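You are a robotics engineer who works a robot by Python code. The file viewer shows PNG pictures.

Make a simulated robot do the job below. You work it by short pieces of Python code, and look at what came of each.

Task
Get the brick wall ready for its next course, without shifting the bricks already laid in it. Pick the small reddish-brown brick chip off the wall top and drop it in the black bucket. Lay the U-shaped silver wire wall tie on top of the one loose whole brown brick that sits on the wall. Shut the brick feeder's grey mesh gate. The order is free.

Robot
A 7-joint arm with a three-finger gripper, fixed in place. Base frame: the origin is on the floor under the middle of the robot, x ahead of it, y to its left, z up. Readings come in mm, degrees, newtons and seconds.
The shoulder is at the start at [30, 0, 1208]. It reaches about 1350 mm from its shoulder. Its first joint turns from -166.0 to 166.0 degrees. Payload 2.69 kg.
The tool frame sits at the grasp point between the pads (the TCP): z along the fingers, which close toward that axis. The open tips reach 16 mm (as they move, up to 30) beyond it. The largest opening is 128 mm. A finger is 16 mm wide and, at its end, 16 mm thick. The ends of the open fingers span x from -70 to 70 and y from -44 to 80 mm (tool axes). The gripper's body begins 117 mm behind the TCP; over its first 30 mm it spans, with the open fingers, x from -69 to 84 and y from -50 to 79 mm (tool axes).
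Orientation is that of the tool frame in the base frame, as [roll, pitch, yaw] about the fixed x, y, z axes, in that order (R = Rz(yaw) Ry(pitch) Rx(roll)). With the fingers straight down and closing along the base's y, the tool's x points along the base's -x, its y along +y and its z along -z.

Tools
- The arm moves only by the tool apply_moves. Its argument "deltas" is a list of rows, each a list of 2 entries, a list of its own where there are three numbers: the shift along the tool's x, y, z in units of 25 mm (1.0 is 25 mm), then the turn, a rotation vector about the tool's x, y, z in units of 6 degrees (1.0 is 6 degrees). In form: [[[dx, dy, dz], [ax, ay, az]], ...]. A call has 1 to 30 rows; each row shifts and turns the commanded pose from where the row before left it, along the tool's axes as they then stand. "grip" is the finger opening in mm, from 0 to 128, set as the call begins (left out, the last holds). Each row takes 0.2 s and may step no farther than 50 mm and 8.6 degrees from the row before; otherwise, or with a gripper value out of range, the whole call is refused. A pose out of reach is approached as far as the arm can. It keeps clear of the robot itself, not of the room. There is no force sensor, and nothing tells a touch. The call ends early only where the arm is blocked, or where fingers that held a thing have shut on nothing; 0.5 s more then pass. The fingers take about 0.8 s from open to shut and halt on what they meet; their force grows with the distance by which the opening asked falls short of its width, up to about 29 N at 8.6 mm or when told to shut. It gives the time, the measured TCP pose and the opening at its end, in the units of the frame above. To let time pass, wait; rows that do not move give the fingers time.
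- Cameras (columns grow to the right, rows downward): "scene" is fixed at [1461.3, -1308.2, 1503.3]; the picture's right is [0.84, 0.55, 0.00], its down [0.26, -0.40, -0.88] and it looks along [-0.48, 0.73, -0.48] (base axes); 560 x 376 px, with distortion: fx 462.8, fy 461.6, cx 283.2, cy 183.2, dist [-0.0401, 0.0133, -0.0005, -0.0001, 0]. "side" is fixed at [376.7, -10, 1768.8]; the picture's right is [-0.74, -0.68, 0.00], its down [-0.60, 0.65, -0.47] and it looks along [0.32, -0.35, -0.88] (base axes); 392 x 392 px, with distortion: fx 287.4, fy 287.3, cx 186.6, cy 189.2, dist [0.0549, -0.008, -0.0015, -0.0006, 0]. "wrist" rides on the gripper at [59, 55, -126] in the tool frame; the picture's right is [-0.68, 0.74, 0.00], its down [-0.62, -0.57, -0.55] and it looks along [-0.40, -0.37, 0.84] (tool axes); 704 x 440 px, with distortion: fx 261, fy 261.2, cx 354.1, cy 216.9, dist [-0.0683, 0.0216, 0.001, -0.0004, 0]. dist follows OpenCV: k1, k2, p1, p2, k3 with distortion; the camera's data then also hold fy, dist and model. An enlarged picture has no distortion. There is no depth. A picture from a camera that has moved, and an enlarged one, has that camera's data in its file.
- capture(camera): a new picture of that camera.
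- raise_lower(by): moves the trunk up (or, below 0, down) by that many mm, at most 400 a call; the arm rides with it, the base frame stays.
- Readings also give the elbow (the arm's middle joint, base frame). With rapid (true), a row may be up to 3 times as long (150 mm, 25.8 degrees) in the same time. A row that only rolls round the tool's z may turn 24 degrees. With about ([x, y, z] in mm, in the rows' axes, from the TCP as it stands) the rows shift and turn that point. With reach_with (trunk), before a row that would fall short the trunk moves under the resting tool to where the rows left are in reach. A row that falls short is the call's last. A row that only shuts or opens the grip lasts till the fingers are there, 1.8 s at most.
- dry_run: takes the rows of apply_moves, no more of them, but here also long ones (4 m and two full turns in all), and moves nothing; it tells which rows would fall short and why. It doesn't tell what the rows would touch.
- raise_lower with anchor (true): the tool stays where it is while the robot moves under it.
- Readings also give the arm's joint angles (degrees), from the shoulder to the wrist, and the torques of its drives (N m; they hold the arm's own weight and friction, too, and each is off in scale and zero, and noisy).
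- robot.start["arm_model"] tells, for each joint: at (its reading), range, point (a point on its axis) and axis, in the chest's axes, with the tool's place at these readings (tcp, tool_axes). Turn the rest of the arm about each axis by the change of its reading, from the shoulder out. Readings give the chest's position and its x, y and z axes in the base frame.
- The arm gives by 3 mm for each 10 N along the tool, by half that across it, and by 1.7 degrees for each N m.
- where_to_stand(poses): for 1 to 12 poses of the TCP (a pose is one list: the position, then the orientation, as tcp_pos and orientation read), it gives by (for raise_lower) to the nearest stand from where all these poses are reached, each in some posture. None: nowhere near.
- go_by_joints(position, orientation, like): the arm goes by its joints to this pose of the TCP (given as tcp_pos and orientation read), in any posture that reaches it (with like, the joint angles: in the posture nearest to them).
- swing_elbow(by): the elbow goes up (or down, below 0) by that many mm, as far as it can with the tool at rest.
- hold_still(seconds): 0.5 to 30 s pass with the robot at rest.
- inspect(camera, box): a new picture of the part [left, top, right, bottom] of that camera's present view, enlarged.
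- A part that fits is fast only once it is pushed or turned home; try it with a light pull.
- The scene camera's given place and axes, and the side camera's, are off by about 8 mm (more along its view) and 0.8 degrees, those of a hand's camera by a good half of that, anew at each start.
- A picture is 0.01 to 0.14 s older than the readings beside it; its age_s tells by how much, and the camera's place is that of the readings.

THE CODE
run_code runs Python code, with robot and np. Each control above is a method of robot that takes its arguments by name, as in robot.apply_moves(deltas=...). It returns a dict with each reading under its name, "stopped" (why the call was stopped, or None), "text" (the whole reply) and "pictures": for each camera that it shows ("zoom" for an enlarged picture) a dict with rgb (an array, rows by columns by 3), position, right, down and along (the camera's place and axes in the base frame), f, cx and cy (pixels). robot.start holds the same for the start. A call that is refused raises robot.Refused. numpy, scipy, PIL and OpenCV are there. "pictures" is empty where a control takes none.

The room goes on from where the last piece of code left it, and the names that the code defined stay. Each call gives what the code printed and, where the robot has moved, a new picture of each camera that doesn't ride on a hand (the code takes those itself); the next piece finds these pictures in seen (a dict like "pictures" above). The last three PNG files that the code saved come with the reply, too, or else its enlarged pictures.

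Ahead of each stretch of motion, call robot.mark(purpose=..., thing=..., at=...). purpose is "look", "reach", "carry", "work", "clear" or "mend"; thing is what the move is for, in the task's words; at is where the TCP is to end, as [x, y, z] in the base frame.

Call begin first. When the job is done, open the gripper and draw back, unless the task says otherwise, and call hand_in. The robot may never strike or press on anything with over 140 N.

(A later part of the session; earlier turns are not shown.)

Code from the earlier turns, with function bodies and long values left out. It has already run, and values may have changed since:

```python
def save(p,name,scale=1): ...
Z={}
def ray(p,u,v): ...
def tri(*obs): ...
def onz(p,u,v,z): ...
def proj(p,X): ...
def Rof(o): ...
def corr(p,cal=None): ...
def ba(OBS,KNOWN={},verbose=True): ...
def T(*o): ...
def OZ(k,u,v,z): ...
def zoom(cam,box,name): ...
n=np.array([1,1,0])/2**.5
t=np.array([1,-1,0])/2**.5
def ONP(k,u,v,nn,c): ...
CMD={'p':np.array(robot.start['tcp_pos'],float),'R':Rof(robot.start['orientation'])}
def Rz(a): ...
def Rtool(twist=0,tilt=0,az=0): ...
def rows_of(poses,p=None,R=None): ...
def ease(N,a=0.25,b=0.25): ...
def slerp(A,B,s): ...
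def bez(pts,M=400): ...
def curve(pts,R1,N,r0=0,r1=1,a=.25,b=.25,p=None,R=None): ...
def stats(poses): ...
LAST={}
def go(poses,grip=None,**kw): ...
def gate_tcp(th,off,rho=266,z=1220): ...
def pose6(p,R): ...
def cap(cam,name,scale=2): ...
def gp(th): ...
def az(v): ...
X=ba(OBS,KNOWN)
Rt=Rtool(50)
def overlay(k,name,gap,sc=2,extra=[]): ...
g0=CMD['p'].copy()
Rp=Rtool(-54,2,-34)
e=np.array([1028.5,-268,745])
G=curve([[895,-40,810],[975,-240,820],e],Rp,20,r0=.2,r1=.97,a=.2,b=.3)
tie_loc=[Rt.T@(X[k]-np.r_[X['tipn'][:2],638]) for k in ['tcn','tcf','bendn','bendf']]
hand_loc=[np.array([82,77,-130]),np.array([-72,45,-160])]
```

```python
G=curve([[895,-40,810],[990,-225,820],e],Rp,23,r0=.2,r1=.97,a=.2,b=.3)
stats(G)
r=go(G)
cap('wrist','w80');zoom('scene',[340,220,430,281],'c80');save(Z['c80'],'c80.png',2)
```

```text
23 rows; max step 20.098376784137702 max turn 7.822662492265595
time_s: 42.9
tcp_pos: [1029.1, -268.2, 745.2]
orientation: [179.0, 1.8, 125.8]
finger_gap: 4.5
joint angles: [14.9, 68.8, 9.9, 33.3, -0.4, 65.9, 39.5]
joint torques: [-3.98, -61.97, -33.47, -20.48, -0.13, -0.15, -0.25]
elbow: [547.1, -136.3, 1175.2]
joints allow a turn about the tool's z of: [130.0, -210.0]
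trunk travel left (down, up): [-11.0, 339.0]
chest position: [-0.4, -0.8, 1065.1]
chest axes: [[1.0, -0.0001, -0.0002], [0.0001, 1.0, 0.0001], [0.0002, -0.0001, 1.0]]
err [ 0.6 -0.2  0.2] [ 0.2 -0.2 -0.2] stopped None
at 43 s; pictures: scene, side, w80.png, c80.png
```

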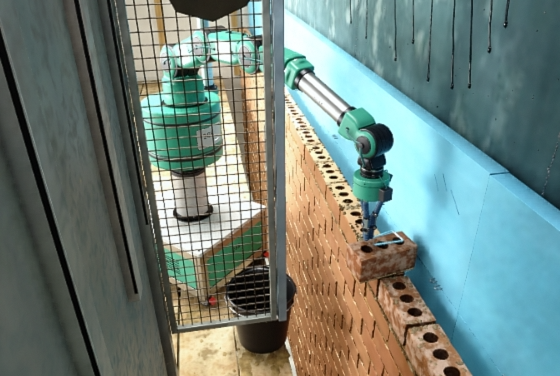

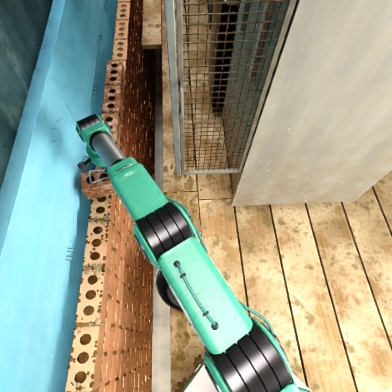

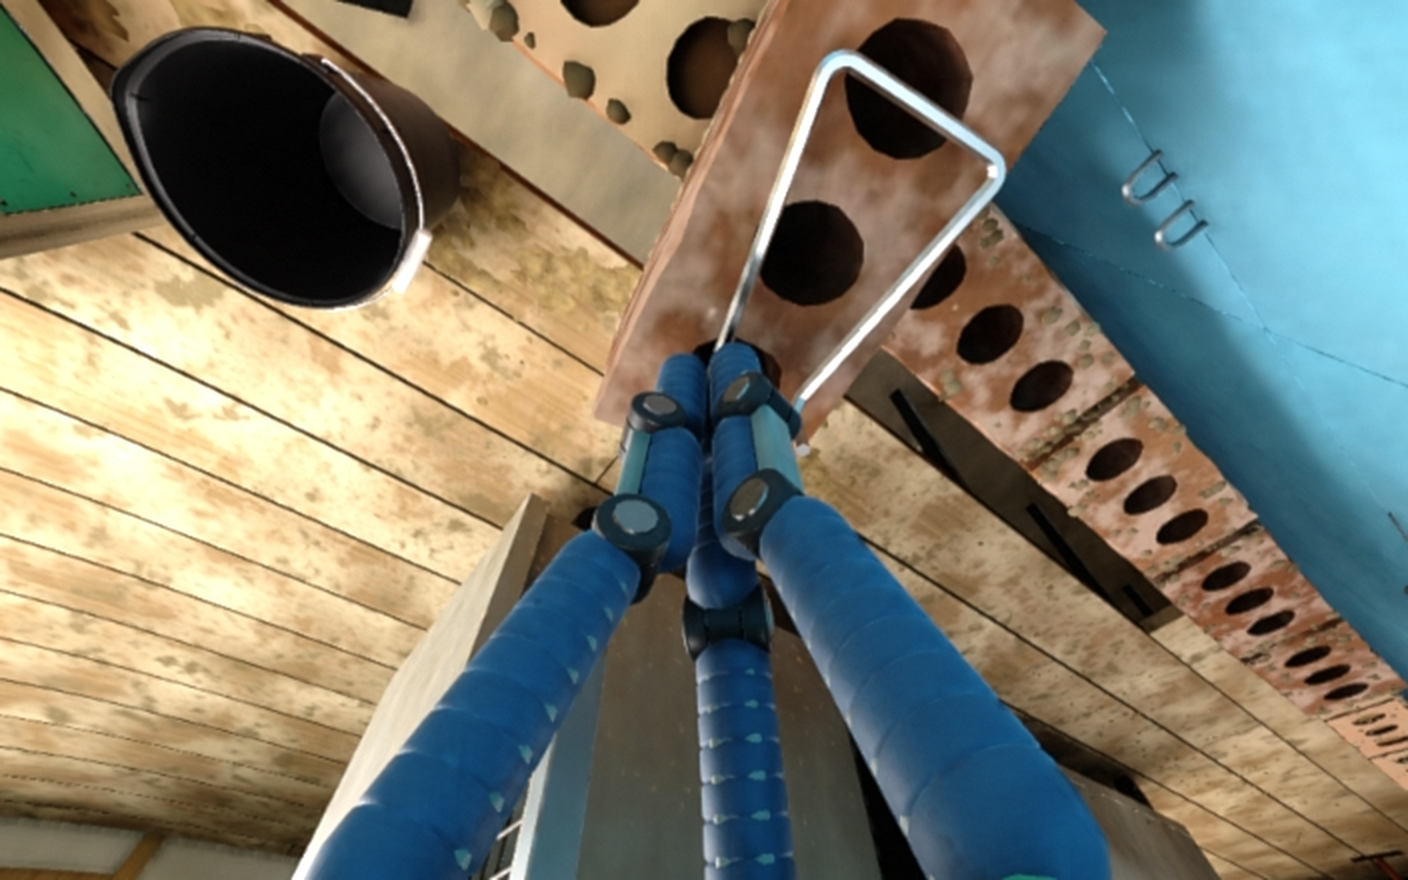

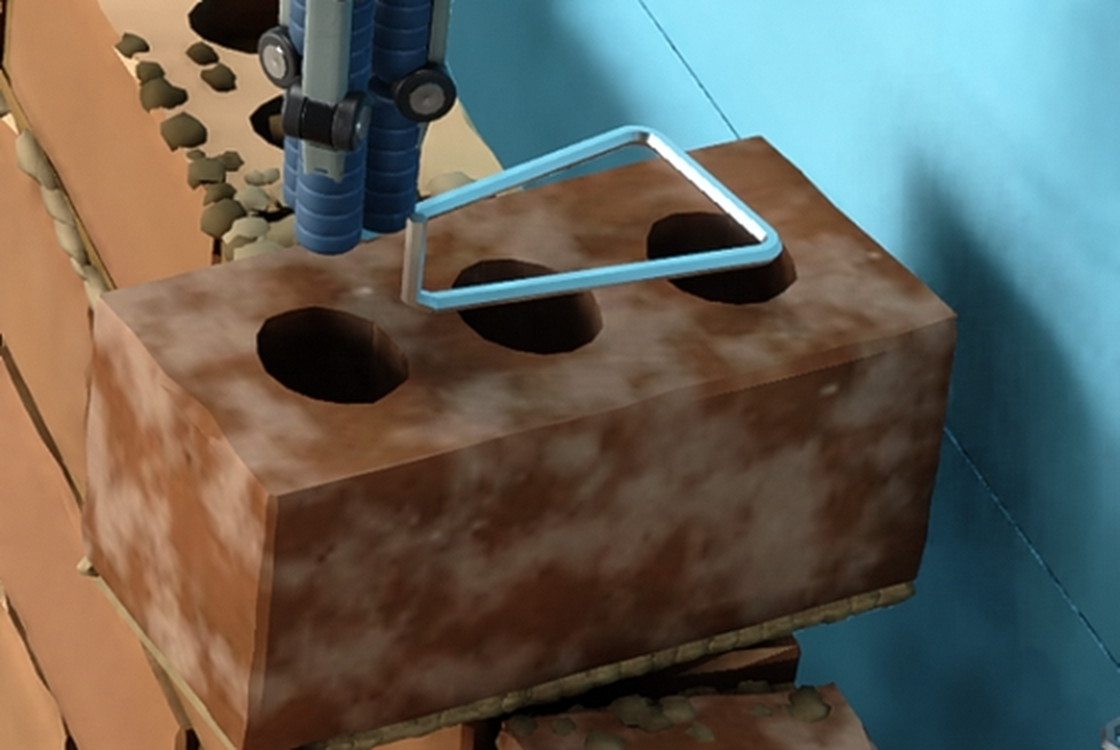

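```python
def T2(a,b): return T(('w80',a[0]/2,a[1]/2),('c80',b[0]/2,b[1]/2))
pts={k:T2(a,b) for k,a,b in [('tcn',(838,57),(638,133)),('tcf',(1000,170),(776,249)),('tipf',(804,450),(416,217)),('bh1',(909,89),(721,258)),('bh2',(811,252),(527,306)),('bc1',(1106,33),(956,316))]}
ua=np.array([np.cos(np.radians(56)),np.sin(np.radians(56)),0]);va=np.array([ua[1],-ua[0],0])
for k,(x,er) in pts.items():
    d=x-pts['bh2'][0];print(k,x,er,'along',round(d@ua,1),'across',round(d@va,1),'up',round(d[2],1))
print(robot.dry_run(deltas=rows_of([(e-[0,0,19],Rtool(-54,0.5,-34))]))['text'])
```

```text
tcn [1073.4 -184.   713.1] [0.1, 0.1] along 47.1 across -27.5 up 21.3
tcf [1120.3 -214.5  714.3] [1.3, 1.3] along 48.0 across 28.5 up 22.4
tipf [1057.7 -284.8  740.6] [0.2, 0.2] along -45.2 across 15.8 up 48.8
bh1 [1100.6 -193.2  691.3] [0.9, 0.9] along 54.7 across 0.2 up -0.5
bh2 [1069.9 -238.4  691.8] [0.3, 0.3] along 0.0 across 0.0 up 0.0
bc1 [1157.3 -184.7  691.3] [1.0, 1.0] along 93.4 across 42.4 up -0.5
every row is in reach
at 43 s; pictures: scene, side
```

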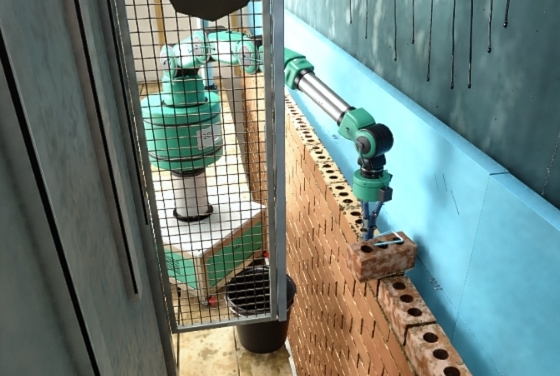

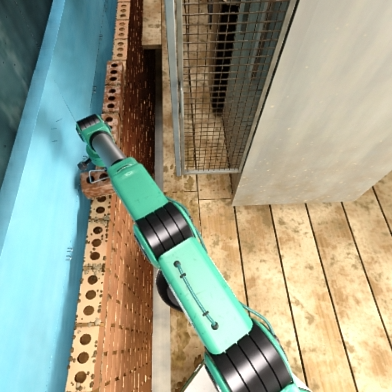

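```python
e2=e-[0,0,18.6]
robot.mark(purpose='carry',thing='wire wall tie',at=e2.tolist())
r=go(curve([e2],Rtool(-54,1,-34),4,a=0,b=.7))
cap('wrist','w81',0);zoom('scene',[340,220,430,281],'c81');save(Z['c81'],'c81.png',2)
```

```text
time_s: 44.2
tcp_pos: [1028.0, -267.1, 726.3]
orientation: [179.6, 0.7, 125.9]
finger_gap: 4.5
joint angles: [14.9, 71.6, 8.9, 31.3, -0.2, 67.3, 39.3]
joint torques: [-5.12, -62.5, -32.79, -20.74, 0.02, -0.09, -0.38]
elbow: [547.5, -139.4, 1153.7]
joints allow a turn about the tool's z of: [130.0, -210.0]
trunk travel left (down, up): [-11.0, 339.0]
chest position: [-0.5, -0.7, 1065.1]
chest axes: [[1.0, -0.0001, -0.0001], [0.0001, 1.0, 0.0], [0.0001, 0.0, 1.0]]
err [-0.5  0.9 -0.1] [ 0.2  0.1 -0.1] stopped None
at 44 s; pictures: scene, side, c81.png
```

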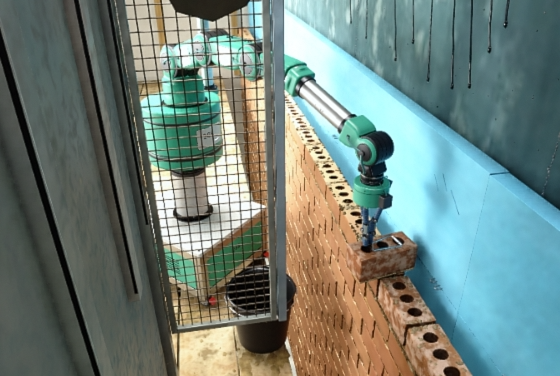

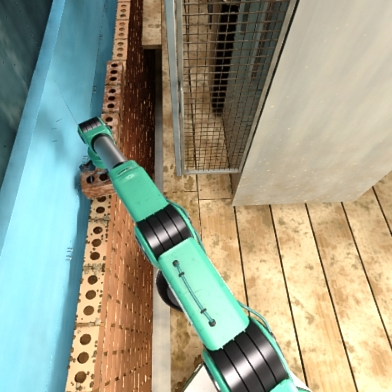

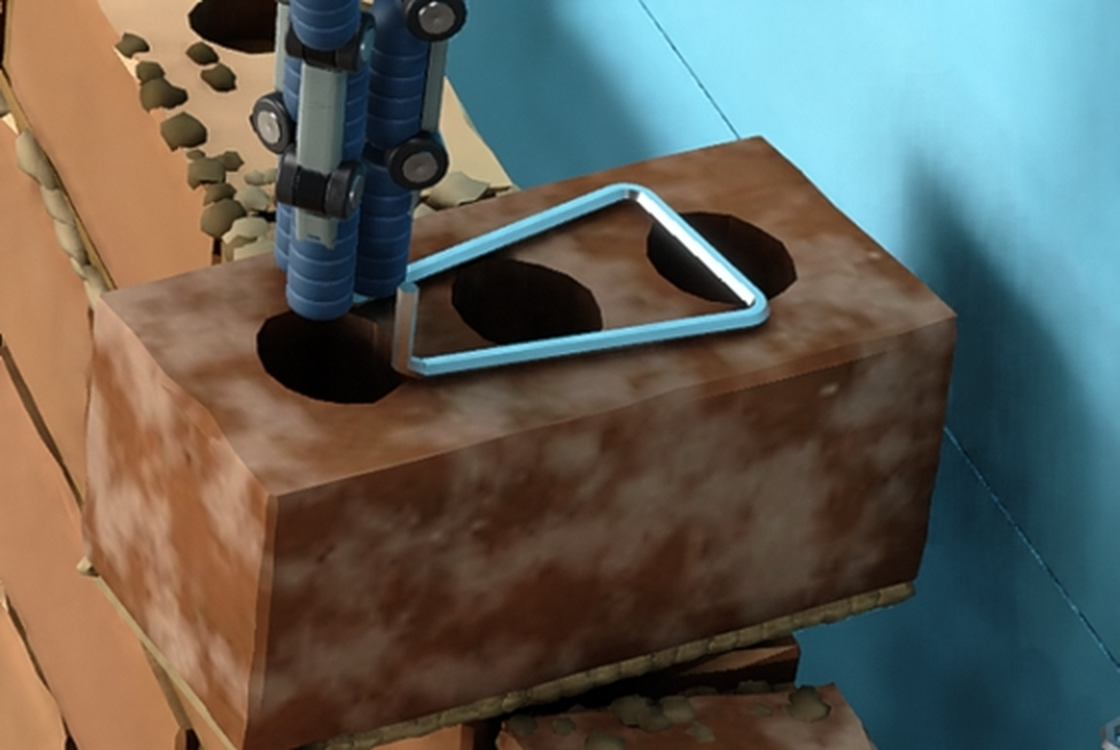

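```python
end=np.array([860,-220,920.])
K=curve([e2+[0,0,110],[980,-255,900],end],Rtool(-54),12,a=.35,b=.3)
d=robot.dry_run(deltas=rows_of(K))['text'];print(d)
robot.mark(purpose='clear',thing='wire wall tie',at=end.tolist())
r=go([(CMD['p'],CMD['R'])],grip=36)
if d.startswith('every') and r['finger_gap']>25:
    r=go(K,grip=128)
zoom('scene',[340,220,430,290],'c90');save(Z['c90'],'c90.png',2)
zoom('scene',[165,265,300,356],'c91')
cap('wrist','w90')
```

```text
every row is in reach
time_s: 44.9
tcp_pos: [1028.2, -267.2, 726.5]
orientation: [179.6, 0.7, 125.9]
finger_gap: 35.7
joint angles: [14.9, 71.6, 8.9, 31.3, -0.2, 67.3, 39.3]
joint torques: [-3.57, -62.73, -33.07, -20.8, -0.06, -0.26, -0.33]
elbow: [547.5, -139.4, 1153.7]
joints allow a turn about the tool's z of: [130.0, -210.0]
trunk travel left (down, up): [-11.0, 339.0]
chest position: [-0.4, -0.8, 1065.1]
chest axes: [[1.0, -0.0001, -0.0002], [0.0001, 1.0, 0.0], [0.0002, 0.0, 1.0]]
err [-0.3  0.8  0.1] [ 0.2  0.1 -0.1] stopped None
time_s: 47.8
tcp_pos: [860.7, -221.4, 917.9]
orientation: [179.9, 0.0, 125.9]
finger_gap: 127.5
joint angles: [14.9, 32.6, 21.6, 66.5, 0.0, 59.1, 39.2]
joint torques: [-5.13, -45.1, -29.93, -18.27, 0.13, 0.07, -0.4]
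elbow: [414.9, -102.4, 1423.1]
joints allow a turn about the tool's z of: [130.0, -210.0]
trunk travel left (down, up): [-11.0, 339.0]
chest position: [-0.5, -0.7, 1065.1]
chest axes: [[1.0, -0.0001, -0.0001], [0.0001, 1.0, 0.0], [0.0001, 0.0, 1.0]]
err [ 0.7 -1.4 -2.1] [ 0.1 -0.1 -0.1] stopped None
at 48 s; pictures: scene, side, c90.png, c91.png, w90.png
```

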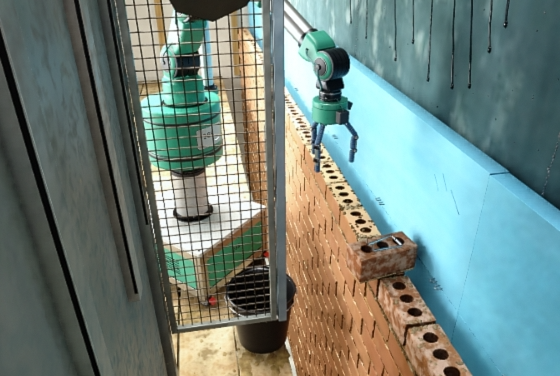

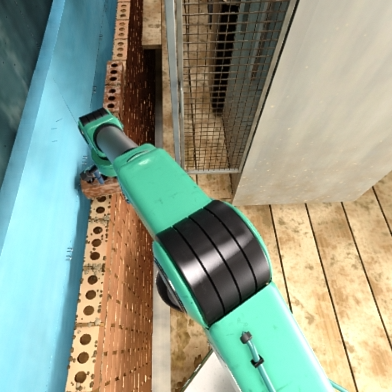

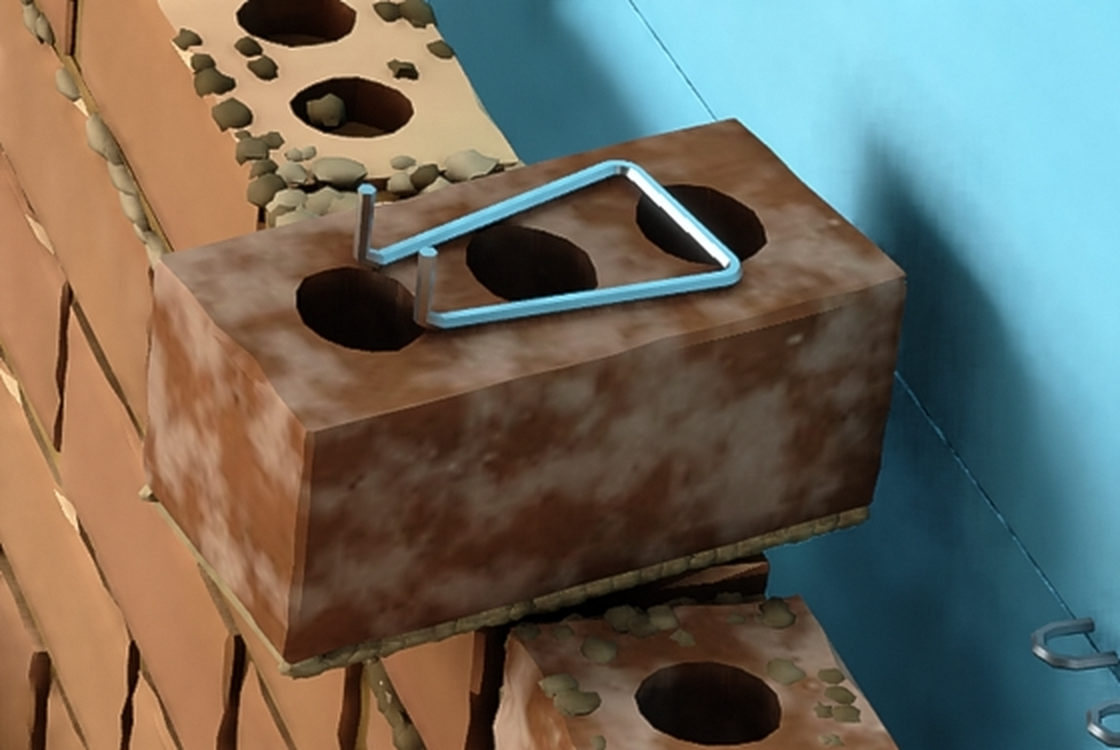

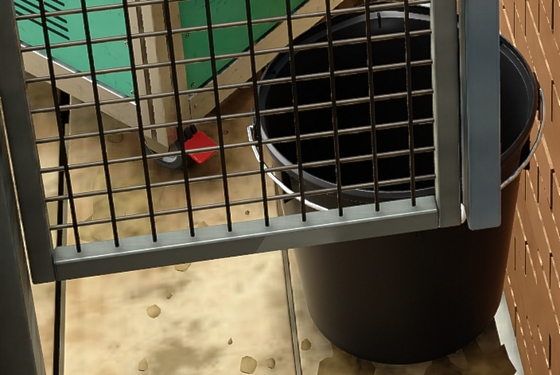

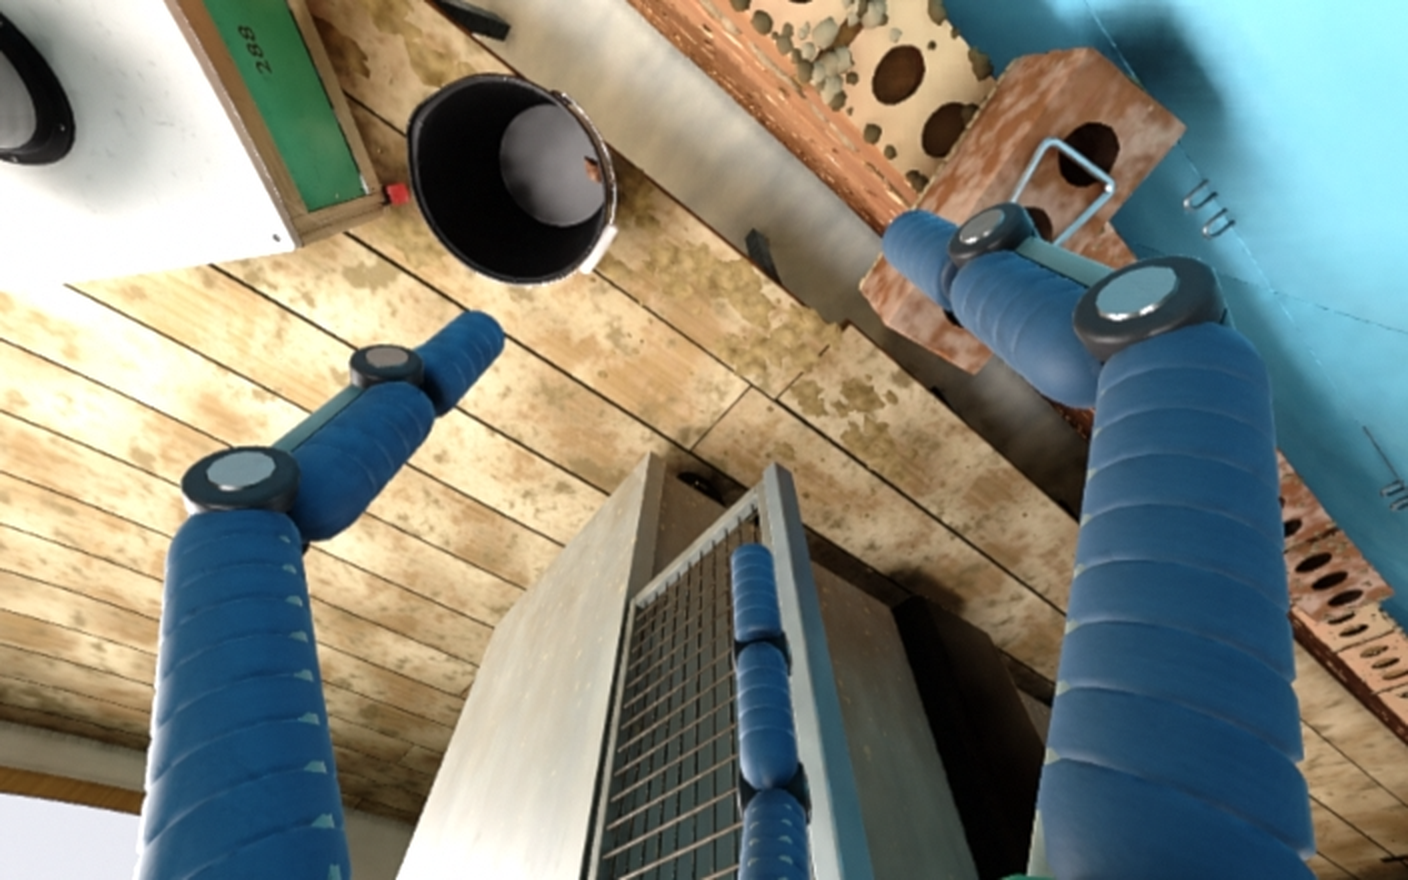

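Request:
hand_in()

```text
Handed in.
```

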